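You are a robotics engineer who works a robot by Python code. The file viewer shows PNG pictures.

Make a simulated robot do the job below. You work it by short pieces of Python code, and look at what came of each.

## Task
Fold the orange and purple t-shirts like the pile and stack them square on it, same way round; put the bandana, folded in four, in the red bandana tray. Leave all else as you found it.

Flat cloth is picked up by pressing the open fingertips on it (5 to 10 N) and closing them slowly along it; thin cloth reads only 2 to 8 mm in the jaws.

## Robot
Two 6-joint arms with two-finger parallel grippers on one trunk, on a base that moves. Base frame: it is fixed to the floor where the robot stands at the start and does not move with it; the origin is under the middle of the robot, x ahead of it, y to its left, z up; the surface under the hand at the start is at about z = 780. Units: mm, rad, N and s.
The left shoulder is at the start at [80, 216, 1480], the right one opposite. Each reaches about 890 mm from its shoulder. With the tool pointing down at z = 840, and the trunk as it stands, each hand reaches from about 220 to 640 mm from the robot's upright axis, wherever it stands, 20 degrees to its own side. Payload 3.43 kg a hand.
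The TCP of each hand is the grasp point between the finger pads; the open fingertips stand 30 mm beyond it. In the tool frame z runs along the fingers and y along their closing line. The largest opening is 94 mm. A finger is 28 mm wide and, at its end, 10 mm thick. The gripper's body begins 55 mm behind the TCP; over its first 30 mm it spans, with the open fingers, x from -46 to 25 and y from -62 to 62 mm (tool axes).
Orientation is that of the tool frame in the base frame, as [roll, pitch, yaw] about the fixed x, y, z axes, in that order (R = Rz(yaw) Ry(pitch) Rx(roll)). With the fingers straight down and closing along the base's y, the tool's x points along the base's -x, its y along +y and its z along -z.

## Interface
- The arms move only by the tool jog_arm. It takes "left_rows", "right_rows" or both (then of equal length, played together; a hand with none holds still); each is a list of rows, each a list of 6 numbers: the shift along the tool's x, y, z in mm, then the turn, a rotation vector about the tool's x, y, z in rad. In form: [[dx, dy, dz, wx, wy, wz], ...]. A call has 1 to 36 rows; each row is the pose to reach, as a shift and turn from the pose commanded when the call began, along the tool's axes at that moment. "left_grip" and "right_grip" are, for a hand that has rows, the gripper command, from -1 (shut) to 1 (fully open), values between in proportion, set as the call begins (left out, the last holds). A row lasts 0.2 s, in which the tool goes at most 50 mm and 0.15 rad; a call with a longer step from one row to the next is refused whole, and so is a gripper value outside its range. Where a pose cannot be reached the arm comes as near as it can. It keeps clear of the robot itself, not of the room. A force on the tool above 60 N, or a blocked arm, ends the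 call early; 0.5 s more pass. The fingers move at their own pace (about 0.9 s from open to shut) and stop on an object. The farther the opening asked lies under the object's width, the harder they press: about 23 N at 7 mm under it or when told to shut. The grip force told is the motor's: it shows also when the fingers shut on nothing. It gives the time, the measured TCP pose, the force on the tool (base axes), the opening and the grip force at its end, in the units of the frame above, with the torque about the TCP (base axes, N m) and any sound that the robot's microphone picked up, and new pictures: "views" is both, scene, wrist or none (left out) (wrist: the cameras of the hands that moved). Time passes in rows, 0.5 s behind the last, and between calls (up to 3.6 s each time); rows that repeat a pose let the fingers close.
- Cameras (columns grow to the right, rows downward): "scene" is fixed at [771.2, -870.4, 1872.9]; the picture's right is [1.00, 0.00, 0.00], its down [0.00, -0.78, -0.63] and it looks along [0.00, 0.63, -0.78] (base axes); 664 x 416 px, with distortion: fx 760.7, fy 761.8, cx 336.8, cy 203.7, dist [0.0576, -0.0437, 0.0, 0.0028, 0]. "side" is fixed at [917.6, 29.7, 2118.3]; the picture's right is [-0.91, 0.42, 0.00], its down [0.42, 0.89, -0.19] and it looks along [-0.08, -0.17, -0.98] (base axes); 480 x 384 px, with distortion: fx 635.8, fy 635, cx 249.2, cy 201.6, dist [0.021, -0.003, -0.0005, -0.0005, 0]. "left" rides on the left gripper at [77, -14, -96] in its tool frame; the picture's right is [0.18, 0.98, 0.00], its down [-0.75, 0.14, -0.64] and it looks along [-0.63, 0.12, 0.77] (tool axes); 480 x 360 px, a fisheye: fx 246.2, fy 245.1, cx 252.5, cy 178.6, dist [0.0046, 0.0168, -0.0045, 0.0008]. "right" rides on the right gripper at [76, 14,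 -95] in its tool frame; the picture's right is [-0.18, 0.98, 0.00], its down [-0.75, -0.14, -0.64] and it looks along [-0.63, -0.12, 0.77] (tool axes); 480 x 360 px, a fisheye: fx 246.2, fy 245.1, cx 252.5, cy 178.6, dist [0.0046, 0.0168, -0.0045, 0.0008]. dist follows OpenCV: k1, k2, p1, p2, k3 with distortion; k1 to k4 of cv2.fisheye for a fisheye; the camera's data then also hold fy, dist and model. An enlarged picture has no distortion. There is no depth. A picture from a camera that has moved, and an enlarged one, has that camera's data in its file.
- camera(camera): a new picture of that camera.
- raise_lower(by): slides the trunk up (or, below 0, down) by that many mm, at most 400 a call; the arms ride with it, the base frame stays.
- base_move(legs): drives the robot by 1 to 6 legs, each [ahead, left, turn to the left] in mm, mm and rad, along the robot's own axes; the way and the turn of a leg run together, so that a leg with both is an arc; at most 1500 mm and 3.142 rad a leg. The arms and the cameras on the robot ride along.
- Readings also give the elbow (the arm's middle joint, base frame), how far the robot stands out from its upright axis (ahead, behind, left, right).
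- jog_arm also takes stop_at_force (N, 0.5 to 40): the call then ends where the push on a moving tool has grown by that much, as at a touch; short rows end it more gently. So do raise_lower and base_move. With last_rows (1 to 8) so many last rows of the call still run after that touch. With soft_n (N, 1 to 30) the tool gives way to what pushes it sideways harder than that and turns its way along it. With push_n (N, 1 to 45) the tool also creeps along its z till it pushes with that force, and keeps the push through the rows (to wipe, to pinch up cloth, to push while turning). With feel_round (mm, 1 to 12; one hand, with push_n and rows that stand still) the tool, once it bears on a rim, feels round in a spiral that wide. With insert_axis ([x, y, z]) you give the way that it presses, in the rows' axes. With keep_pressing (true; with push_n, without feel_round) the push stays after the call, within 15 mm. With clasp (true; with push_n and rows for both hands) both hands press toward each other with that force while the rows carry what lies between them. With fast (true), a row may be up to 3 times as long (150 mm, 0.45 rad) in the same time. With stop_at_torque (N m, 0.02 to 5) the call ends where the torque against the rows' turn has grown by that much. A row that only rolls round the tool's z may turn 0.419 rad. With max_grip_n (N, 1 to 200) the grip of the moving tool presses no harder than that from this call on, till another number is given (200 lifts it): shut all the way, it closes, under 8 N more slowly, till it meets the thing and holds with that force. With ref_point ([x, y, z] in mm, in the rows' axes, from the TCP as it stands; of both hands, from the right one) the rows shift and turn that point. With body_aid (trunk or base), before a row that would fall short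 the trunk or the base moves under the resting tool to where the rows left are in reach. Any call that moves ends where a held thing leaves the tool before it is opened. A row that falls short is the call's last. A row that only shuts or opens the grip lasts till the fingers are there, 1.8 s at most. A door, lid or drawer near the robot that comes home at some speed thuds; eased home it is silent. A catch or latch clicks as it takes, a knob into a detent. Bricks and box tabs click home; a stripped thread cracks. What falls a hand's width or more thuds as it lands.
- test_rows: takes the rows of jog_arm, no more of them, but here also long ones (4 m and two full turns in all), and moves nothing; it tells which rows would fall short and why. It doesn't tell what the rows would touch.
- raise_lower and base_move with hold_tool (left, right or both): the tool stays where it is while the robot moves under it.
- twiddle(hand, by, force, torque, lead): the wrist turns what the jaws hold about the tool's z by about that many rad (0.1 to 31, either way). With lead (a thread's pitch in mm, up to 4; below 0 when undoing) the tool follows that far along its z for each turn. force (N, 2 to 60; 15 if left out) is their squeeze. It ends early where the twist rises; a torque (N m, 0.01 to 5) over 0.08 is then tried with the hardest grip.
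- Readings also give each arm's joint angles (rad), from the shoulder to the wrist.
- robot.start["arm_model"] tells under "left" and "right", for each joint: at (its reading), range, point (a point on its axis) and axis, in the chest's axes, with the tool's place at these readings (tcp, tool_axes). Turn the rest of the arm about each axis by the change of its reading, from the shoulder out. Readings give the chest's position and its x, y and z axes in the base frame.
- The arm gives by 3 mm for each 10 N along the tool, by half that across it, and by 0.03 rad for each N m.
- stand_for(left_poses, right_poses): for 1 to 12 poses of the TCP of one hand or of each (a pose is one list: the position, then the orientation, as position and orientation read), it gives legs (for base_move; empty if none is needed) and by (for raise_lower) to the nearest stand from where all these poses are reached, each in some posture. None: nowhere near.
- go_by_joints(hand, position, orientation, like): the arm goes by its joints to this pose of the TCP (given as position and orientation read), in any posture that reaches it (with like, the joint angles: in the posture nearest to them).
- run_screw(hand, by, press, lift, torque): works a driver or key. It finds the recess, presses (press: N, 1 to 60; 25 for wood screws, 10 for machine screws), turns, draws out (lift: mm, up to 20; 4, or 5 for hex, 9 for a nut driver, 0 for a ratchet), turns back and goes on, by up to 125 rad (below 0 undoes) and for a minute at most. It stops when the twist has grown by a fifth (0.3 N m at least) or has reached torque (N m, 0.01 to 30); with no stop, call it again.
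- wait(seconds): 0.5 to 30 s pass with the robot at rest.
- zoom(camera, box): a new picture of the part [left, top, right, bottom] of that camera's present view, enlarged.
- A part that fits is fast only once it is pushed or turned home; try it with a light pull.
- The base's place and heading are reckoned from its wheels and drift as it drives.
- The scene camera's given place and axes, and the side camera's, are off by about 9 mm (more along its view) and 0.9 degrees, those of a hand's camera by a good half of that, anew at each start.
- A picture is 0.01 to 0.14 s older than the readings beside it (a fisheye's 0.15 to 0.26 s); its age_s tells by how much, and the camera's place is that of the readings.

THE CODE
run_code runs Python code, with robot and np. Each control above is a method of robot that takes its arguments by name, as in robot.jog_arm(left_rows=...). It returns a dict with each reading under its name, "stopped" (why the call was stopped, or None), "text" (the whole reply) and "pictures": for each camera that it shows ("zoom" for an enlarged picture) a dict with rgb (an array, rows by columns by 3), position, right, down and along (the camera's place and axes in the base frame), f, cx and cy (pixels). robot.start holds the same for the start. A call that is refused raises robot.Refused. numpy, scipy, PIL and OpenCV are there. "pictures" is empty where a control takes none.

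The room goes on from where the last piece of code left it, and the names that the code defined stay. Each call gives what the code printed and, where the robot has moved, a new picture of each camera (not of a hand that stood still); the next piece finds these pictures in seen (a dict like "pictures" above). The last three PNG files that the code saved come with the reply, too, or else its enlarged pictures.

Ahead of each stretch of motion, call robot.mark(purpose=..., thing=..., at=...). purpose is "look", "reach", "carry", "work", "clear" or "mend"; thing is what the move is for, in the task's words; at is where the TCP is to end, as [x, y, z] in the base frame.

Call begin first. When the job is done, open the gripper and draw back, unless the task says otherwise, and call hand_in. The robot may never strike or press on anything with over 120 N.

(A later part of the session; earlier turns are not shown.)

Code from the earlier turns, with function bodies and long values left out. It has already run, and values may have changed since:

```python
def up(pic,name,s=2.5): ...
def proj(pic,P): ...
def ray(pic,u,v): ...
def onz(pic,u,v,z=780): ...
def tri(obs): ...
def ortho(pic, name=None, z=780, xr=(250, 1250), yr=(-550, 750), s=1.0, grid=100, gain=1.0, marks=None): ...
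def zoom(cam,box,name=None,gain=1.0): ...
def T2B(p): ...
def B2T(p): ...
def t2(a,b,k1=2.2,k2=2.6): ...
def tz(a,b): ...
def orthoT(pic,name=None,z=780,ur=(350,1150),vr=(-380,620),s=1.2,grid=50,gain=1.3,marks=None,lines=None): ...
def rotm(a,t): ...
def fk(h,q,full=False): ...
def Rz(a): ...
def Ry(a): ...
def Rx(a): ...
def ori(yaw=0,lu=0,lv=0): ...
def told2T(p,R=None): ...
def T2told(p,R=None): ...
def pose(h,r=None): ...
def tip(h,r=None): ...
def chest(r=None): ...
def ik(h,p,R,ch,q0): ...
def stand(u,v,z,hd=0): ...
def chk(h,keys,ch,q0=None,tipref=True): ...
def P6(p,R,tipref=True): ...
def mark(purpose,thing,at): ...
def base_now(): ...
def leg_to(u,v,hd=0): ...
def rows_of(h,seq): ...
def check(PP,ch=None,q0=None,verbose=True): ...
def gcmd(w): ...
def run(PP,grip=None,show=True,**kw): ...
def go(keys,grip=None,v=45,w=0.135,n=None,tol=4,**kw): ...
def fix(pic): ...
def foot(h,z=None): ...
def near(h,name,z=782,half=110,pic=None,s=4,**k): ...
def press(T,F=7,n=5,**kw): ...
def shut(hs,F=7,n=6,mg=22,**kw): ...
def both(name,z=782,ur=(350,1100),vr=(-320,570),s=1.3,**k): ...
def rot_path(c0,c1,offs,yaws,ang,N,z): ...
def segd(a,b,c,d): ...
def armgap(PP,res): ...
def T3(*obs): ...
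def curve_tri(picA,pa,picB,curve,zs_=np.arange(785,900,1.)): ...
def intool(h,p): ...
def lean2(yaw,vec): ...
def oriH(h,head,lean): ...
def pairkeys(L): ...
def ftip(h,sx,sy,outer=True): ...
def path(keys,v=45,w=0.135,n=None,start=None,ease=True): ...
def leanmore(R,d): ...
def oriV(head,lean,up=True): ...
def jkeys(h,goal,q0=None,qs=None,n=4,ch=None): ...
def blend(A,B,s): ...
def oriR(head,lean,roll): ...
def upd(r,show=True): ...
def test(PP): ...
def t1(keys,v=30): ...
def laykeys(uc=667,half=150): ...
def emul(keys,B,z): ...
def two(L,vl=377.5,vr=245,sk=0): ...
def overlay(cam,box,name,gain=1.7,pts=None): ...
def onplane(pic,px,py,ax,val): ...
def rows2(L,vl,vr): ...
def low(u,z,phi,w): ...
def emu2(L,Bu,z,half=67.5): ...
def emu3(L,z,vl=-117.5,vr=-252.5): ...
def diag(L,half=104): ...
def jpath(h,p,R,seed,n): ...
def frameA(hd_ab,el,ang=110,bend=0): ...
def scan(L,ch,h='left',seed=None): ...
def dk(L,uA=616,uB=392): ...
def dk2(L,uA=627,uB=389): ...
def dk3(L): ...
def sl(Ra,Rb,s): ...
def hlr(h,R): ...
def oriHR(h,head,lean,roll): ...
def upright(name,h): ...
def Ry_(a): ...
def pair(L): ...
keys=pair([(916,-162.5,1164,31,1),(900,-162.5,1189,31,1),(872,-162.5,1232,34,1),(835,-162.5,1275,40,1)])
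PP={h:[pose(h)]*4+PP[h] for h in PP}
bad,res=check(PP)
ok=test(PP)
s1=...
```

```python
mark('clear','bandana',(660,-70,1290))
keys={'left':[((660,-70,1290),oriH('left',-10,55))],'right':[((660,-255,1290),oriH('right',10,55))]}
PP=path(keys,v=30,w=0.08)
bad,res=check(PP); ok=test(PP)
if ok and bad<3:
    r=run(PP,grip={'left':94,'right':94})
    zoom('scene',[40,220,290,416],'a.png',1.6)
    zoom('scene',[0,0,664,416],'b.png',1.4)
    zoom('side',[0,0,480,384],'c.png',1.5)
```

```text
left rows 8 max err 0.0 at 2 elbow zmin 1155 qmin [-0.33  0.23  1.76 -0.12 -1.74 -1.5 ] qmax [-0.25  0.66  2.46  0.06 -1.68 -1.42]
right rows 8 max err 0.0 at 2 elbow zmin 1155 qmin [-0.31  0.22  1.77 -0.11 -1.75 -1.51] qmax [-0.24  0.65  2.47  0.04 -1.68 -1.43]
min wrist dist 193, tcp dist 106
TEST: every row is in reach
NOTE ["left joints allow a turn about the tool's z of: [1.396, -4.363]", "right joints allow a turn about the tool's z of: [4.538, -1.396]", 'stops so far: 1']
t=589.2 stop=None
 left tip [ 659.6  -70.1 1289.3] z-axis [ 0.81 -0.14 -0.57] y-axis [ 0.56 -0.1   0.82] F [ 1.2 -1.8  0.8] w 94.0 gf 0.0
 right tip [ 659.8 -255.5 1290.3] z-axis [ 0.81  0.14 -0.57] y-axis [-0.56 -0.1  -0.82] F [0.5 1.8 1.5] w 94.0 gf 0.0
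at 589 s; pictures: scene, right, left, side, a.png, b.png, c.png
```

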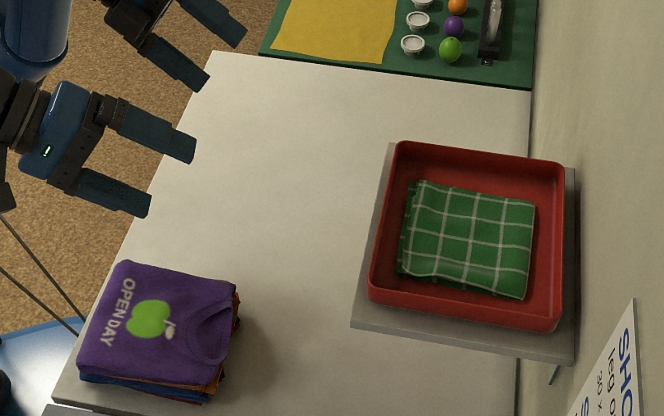

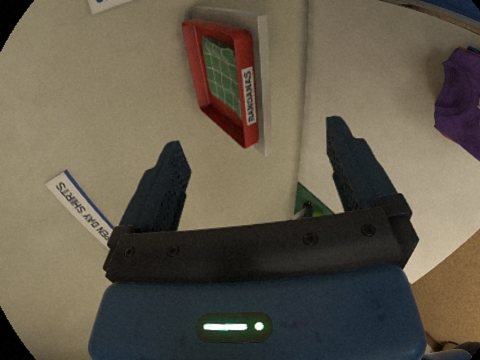

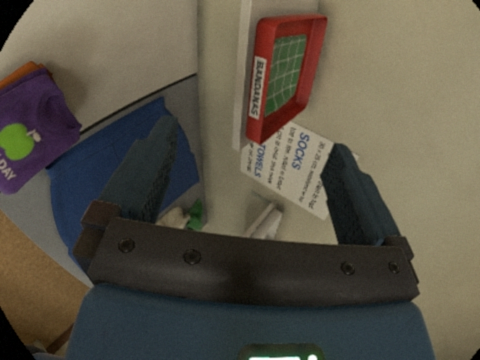

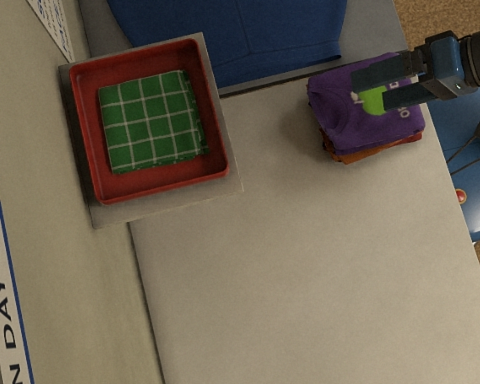

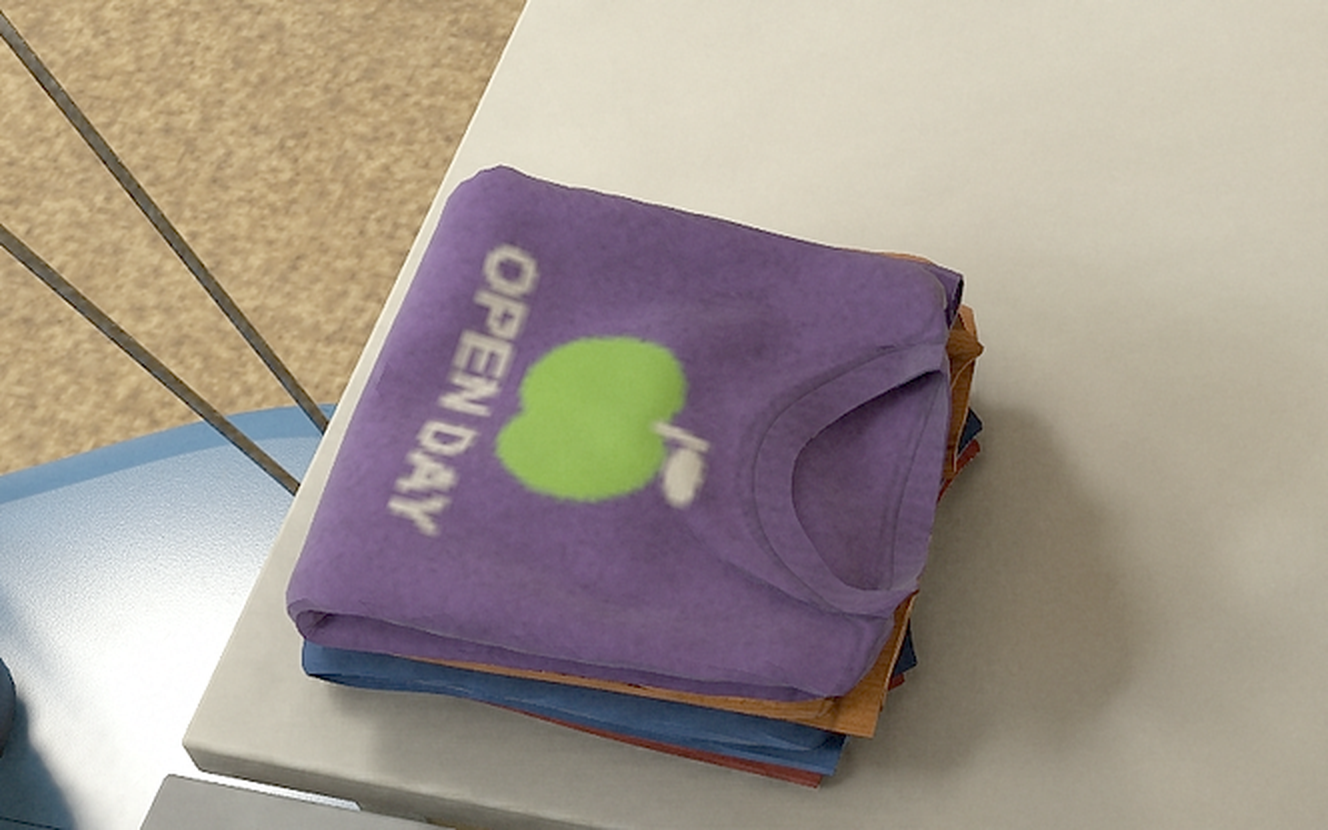

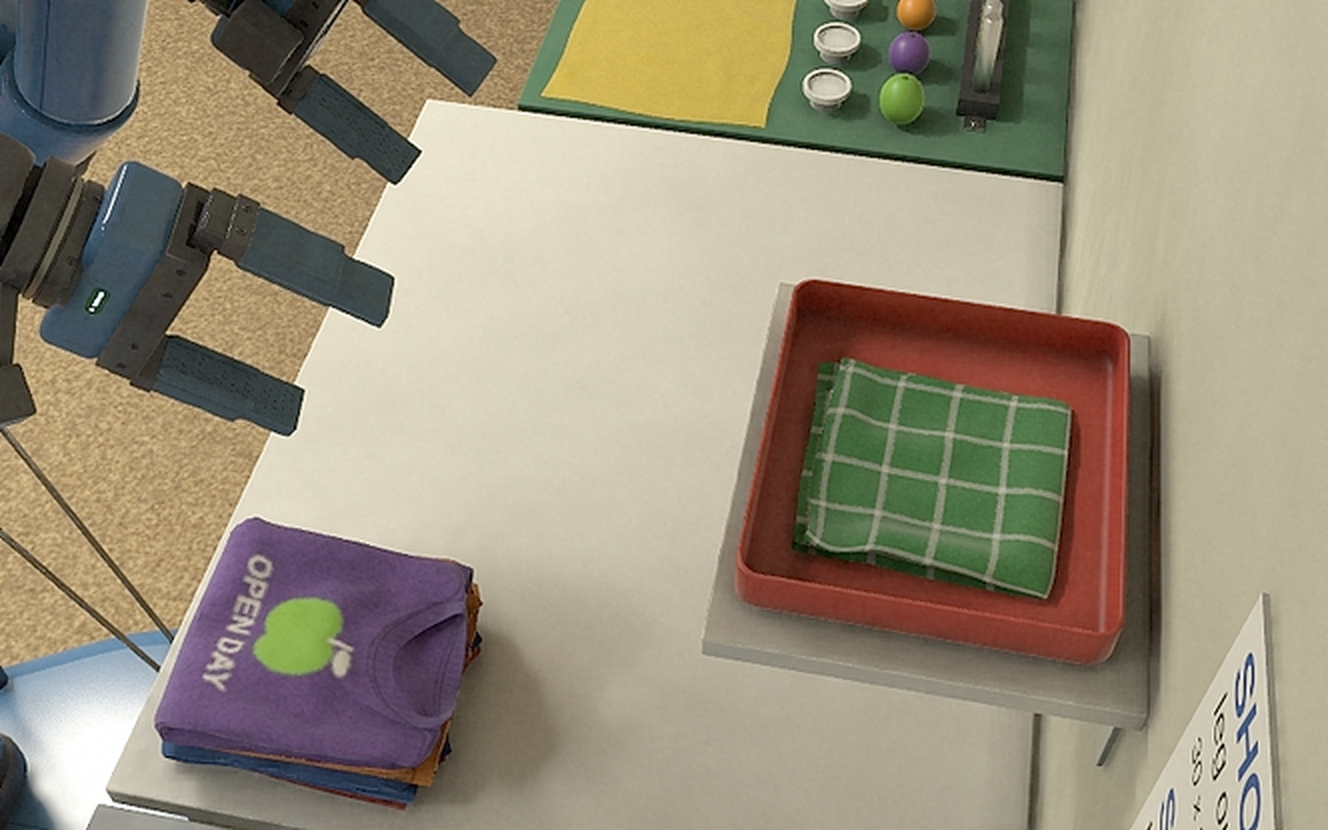

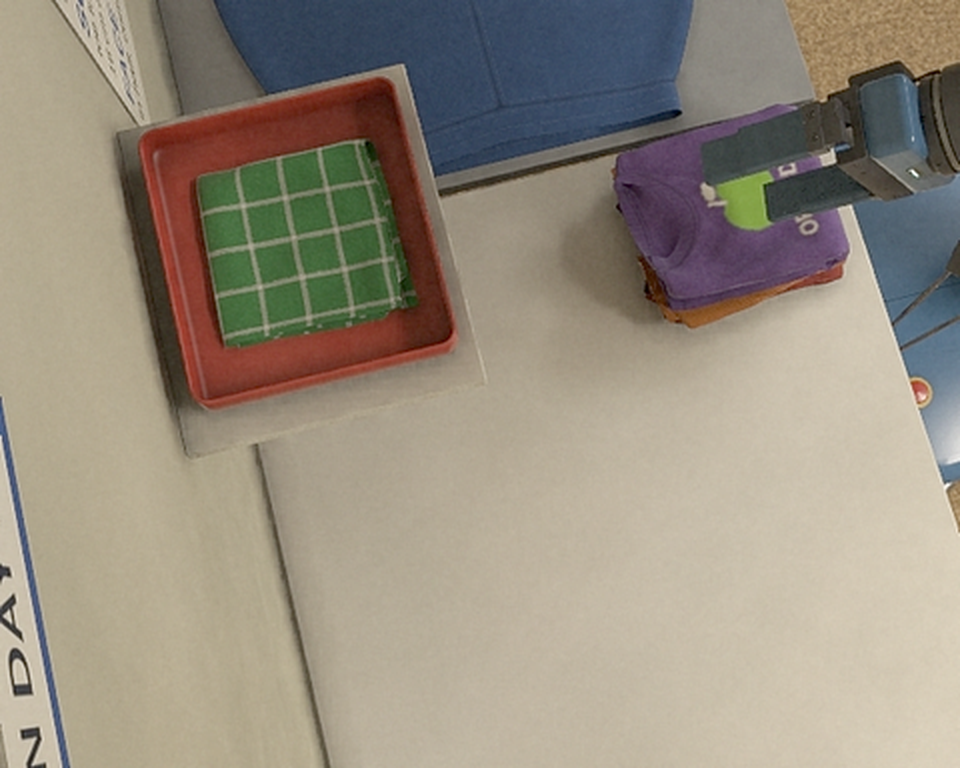

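Request:
hand_in()

```text
Handed in.
```

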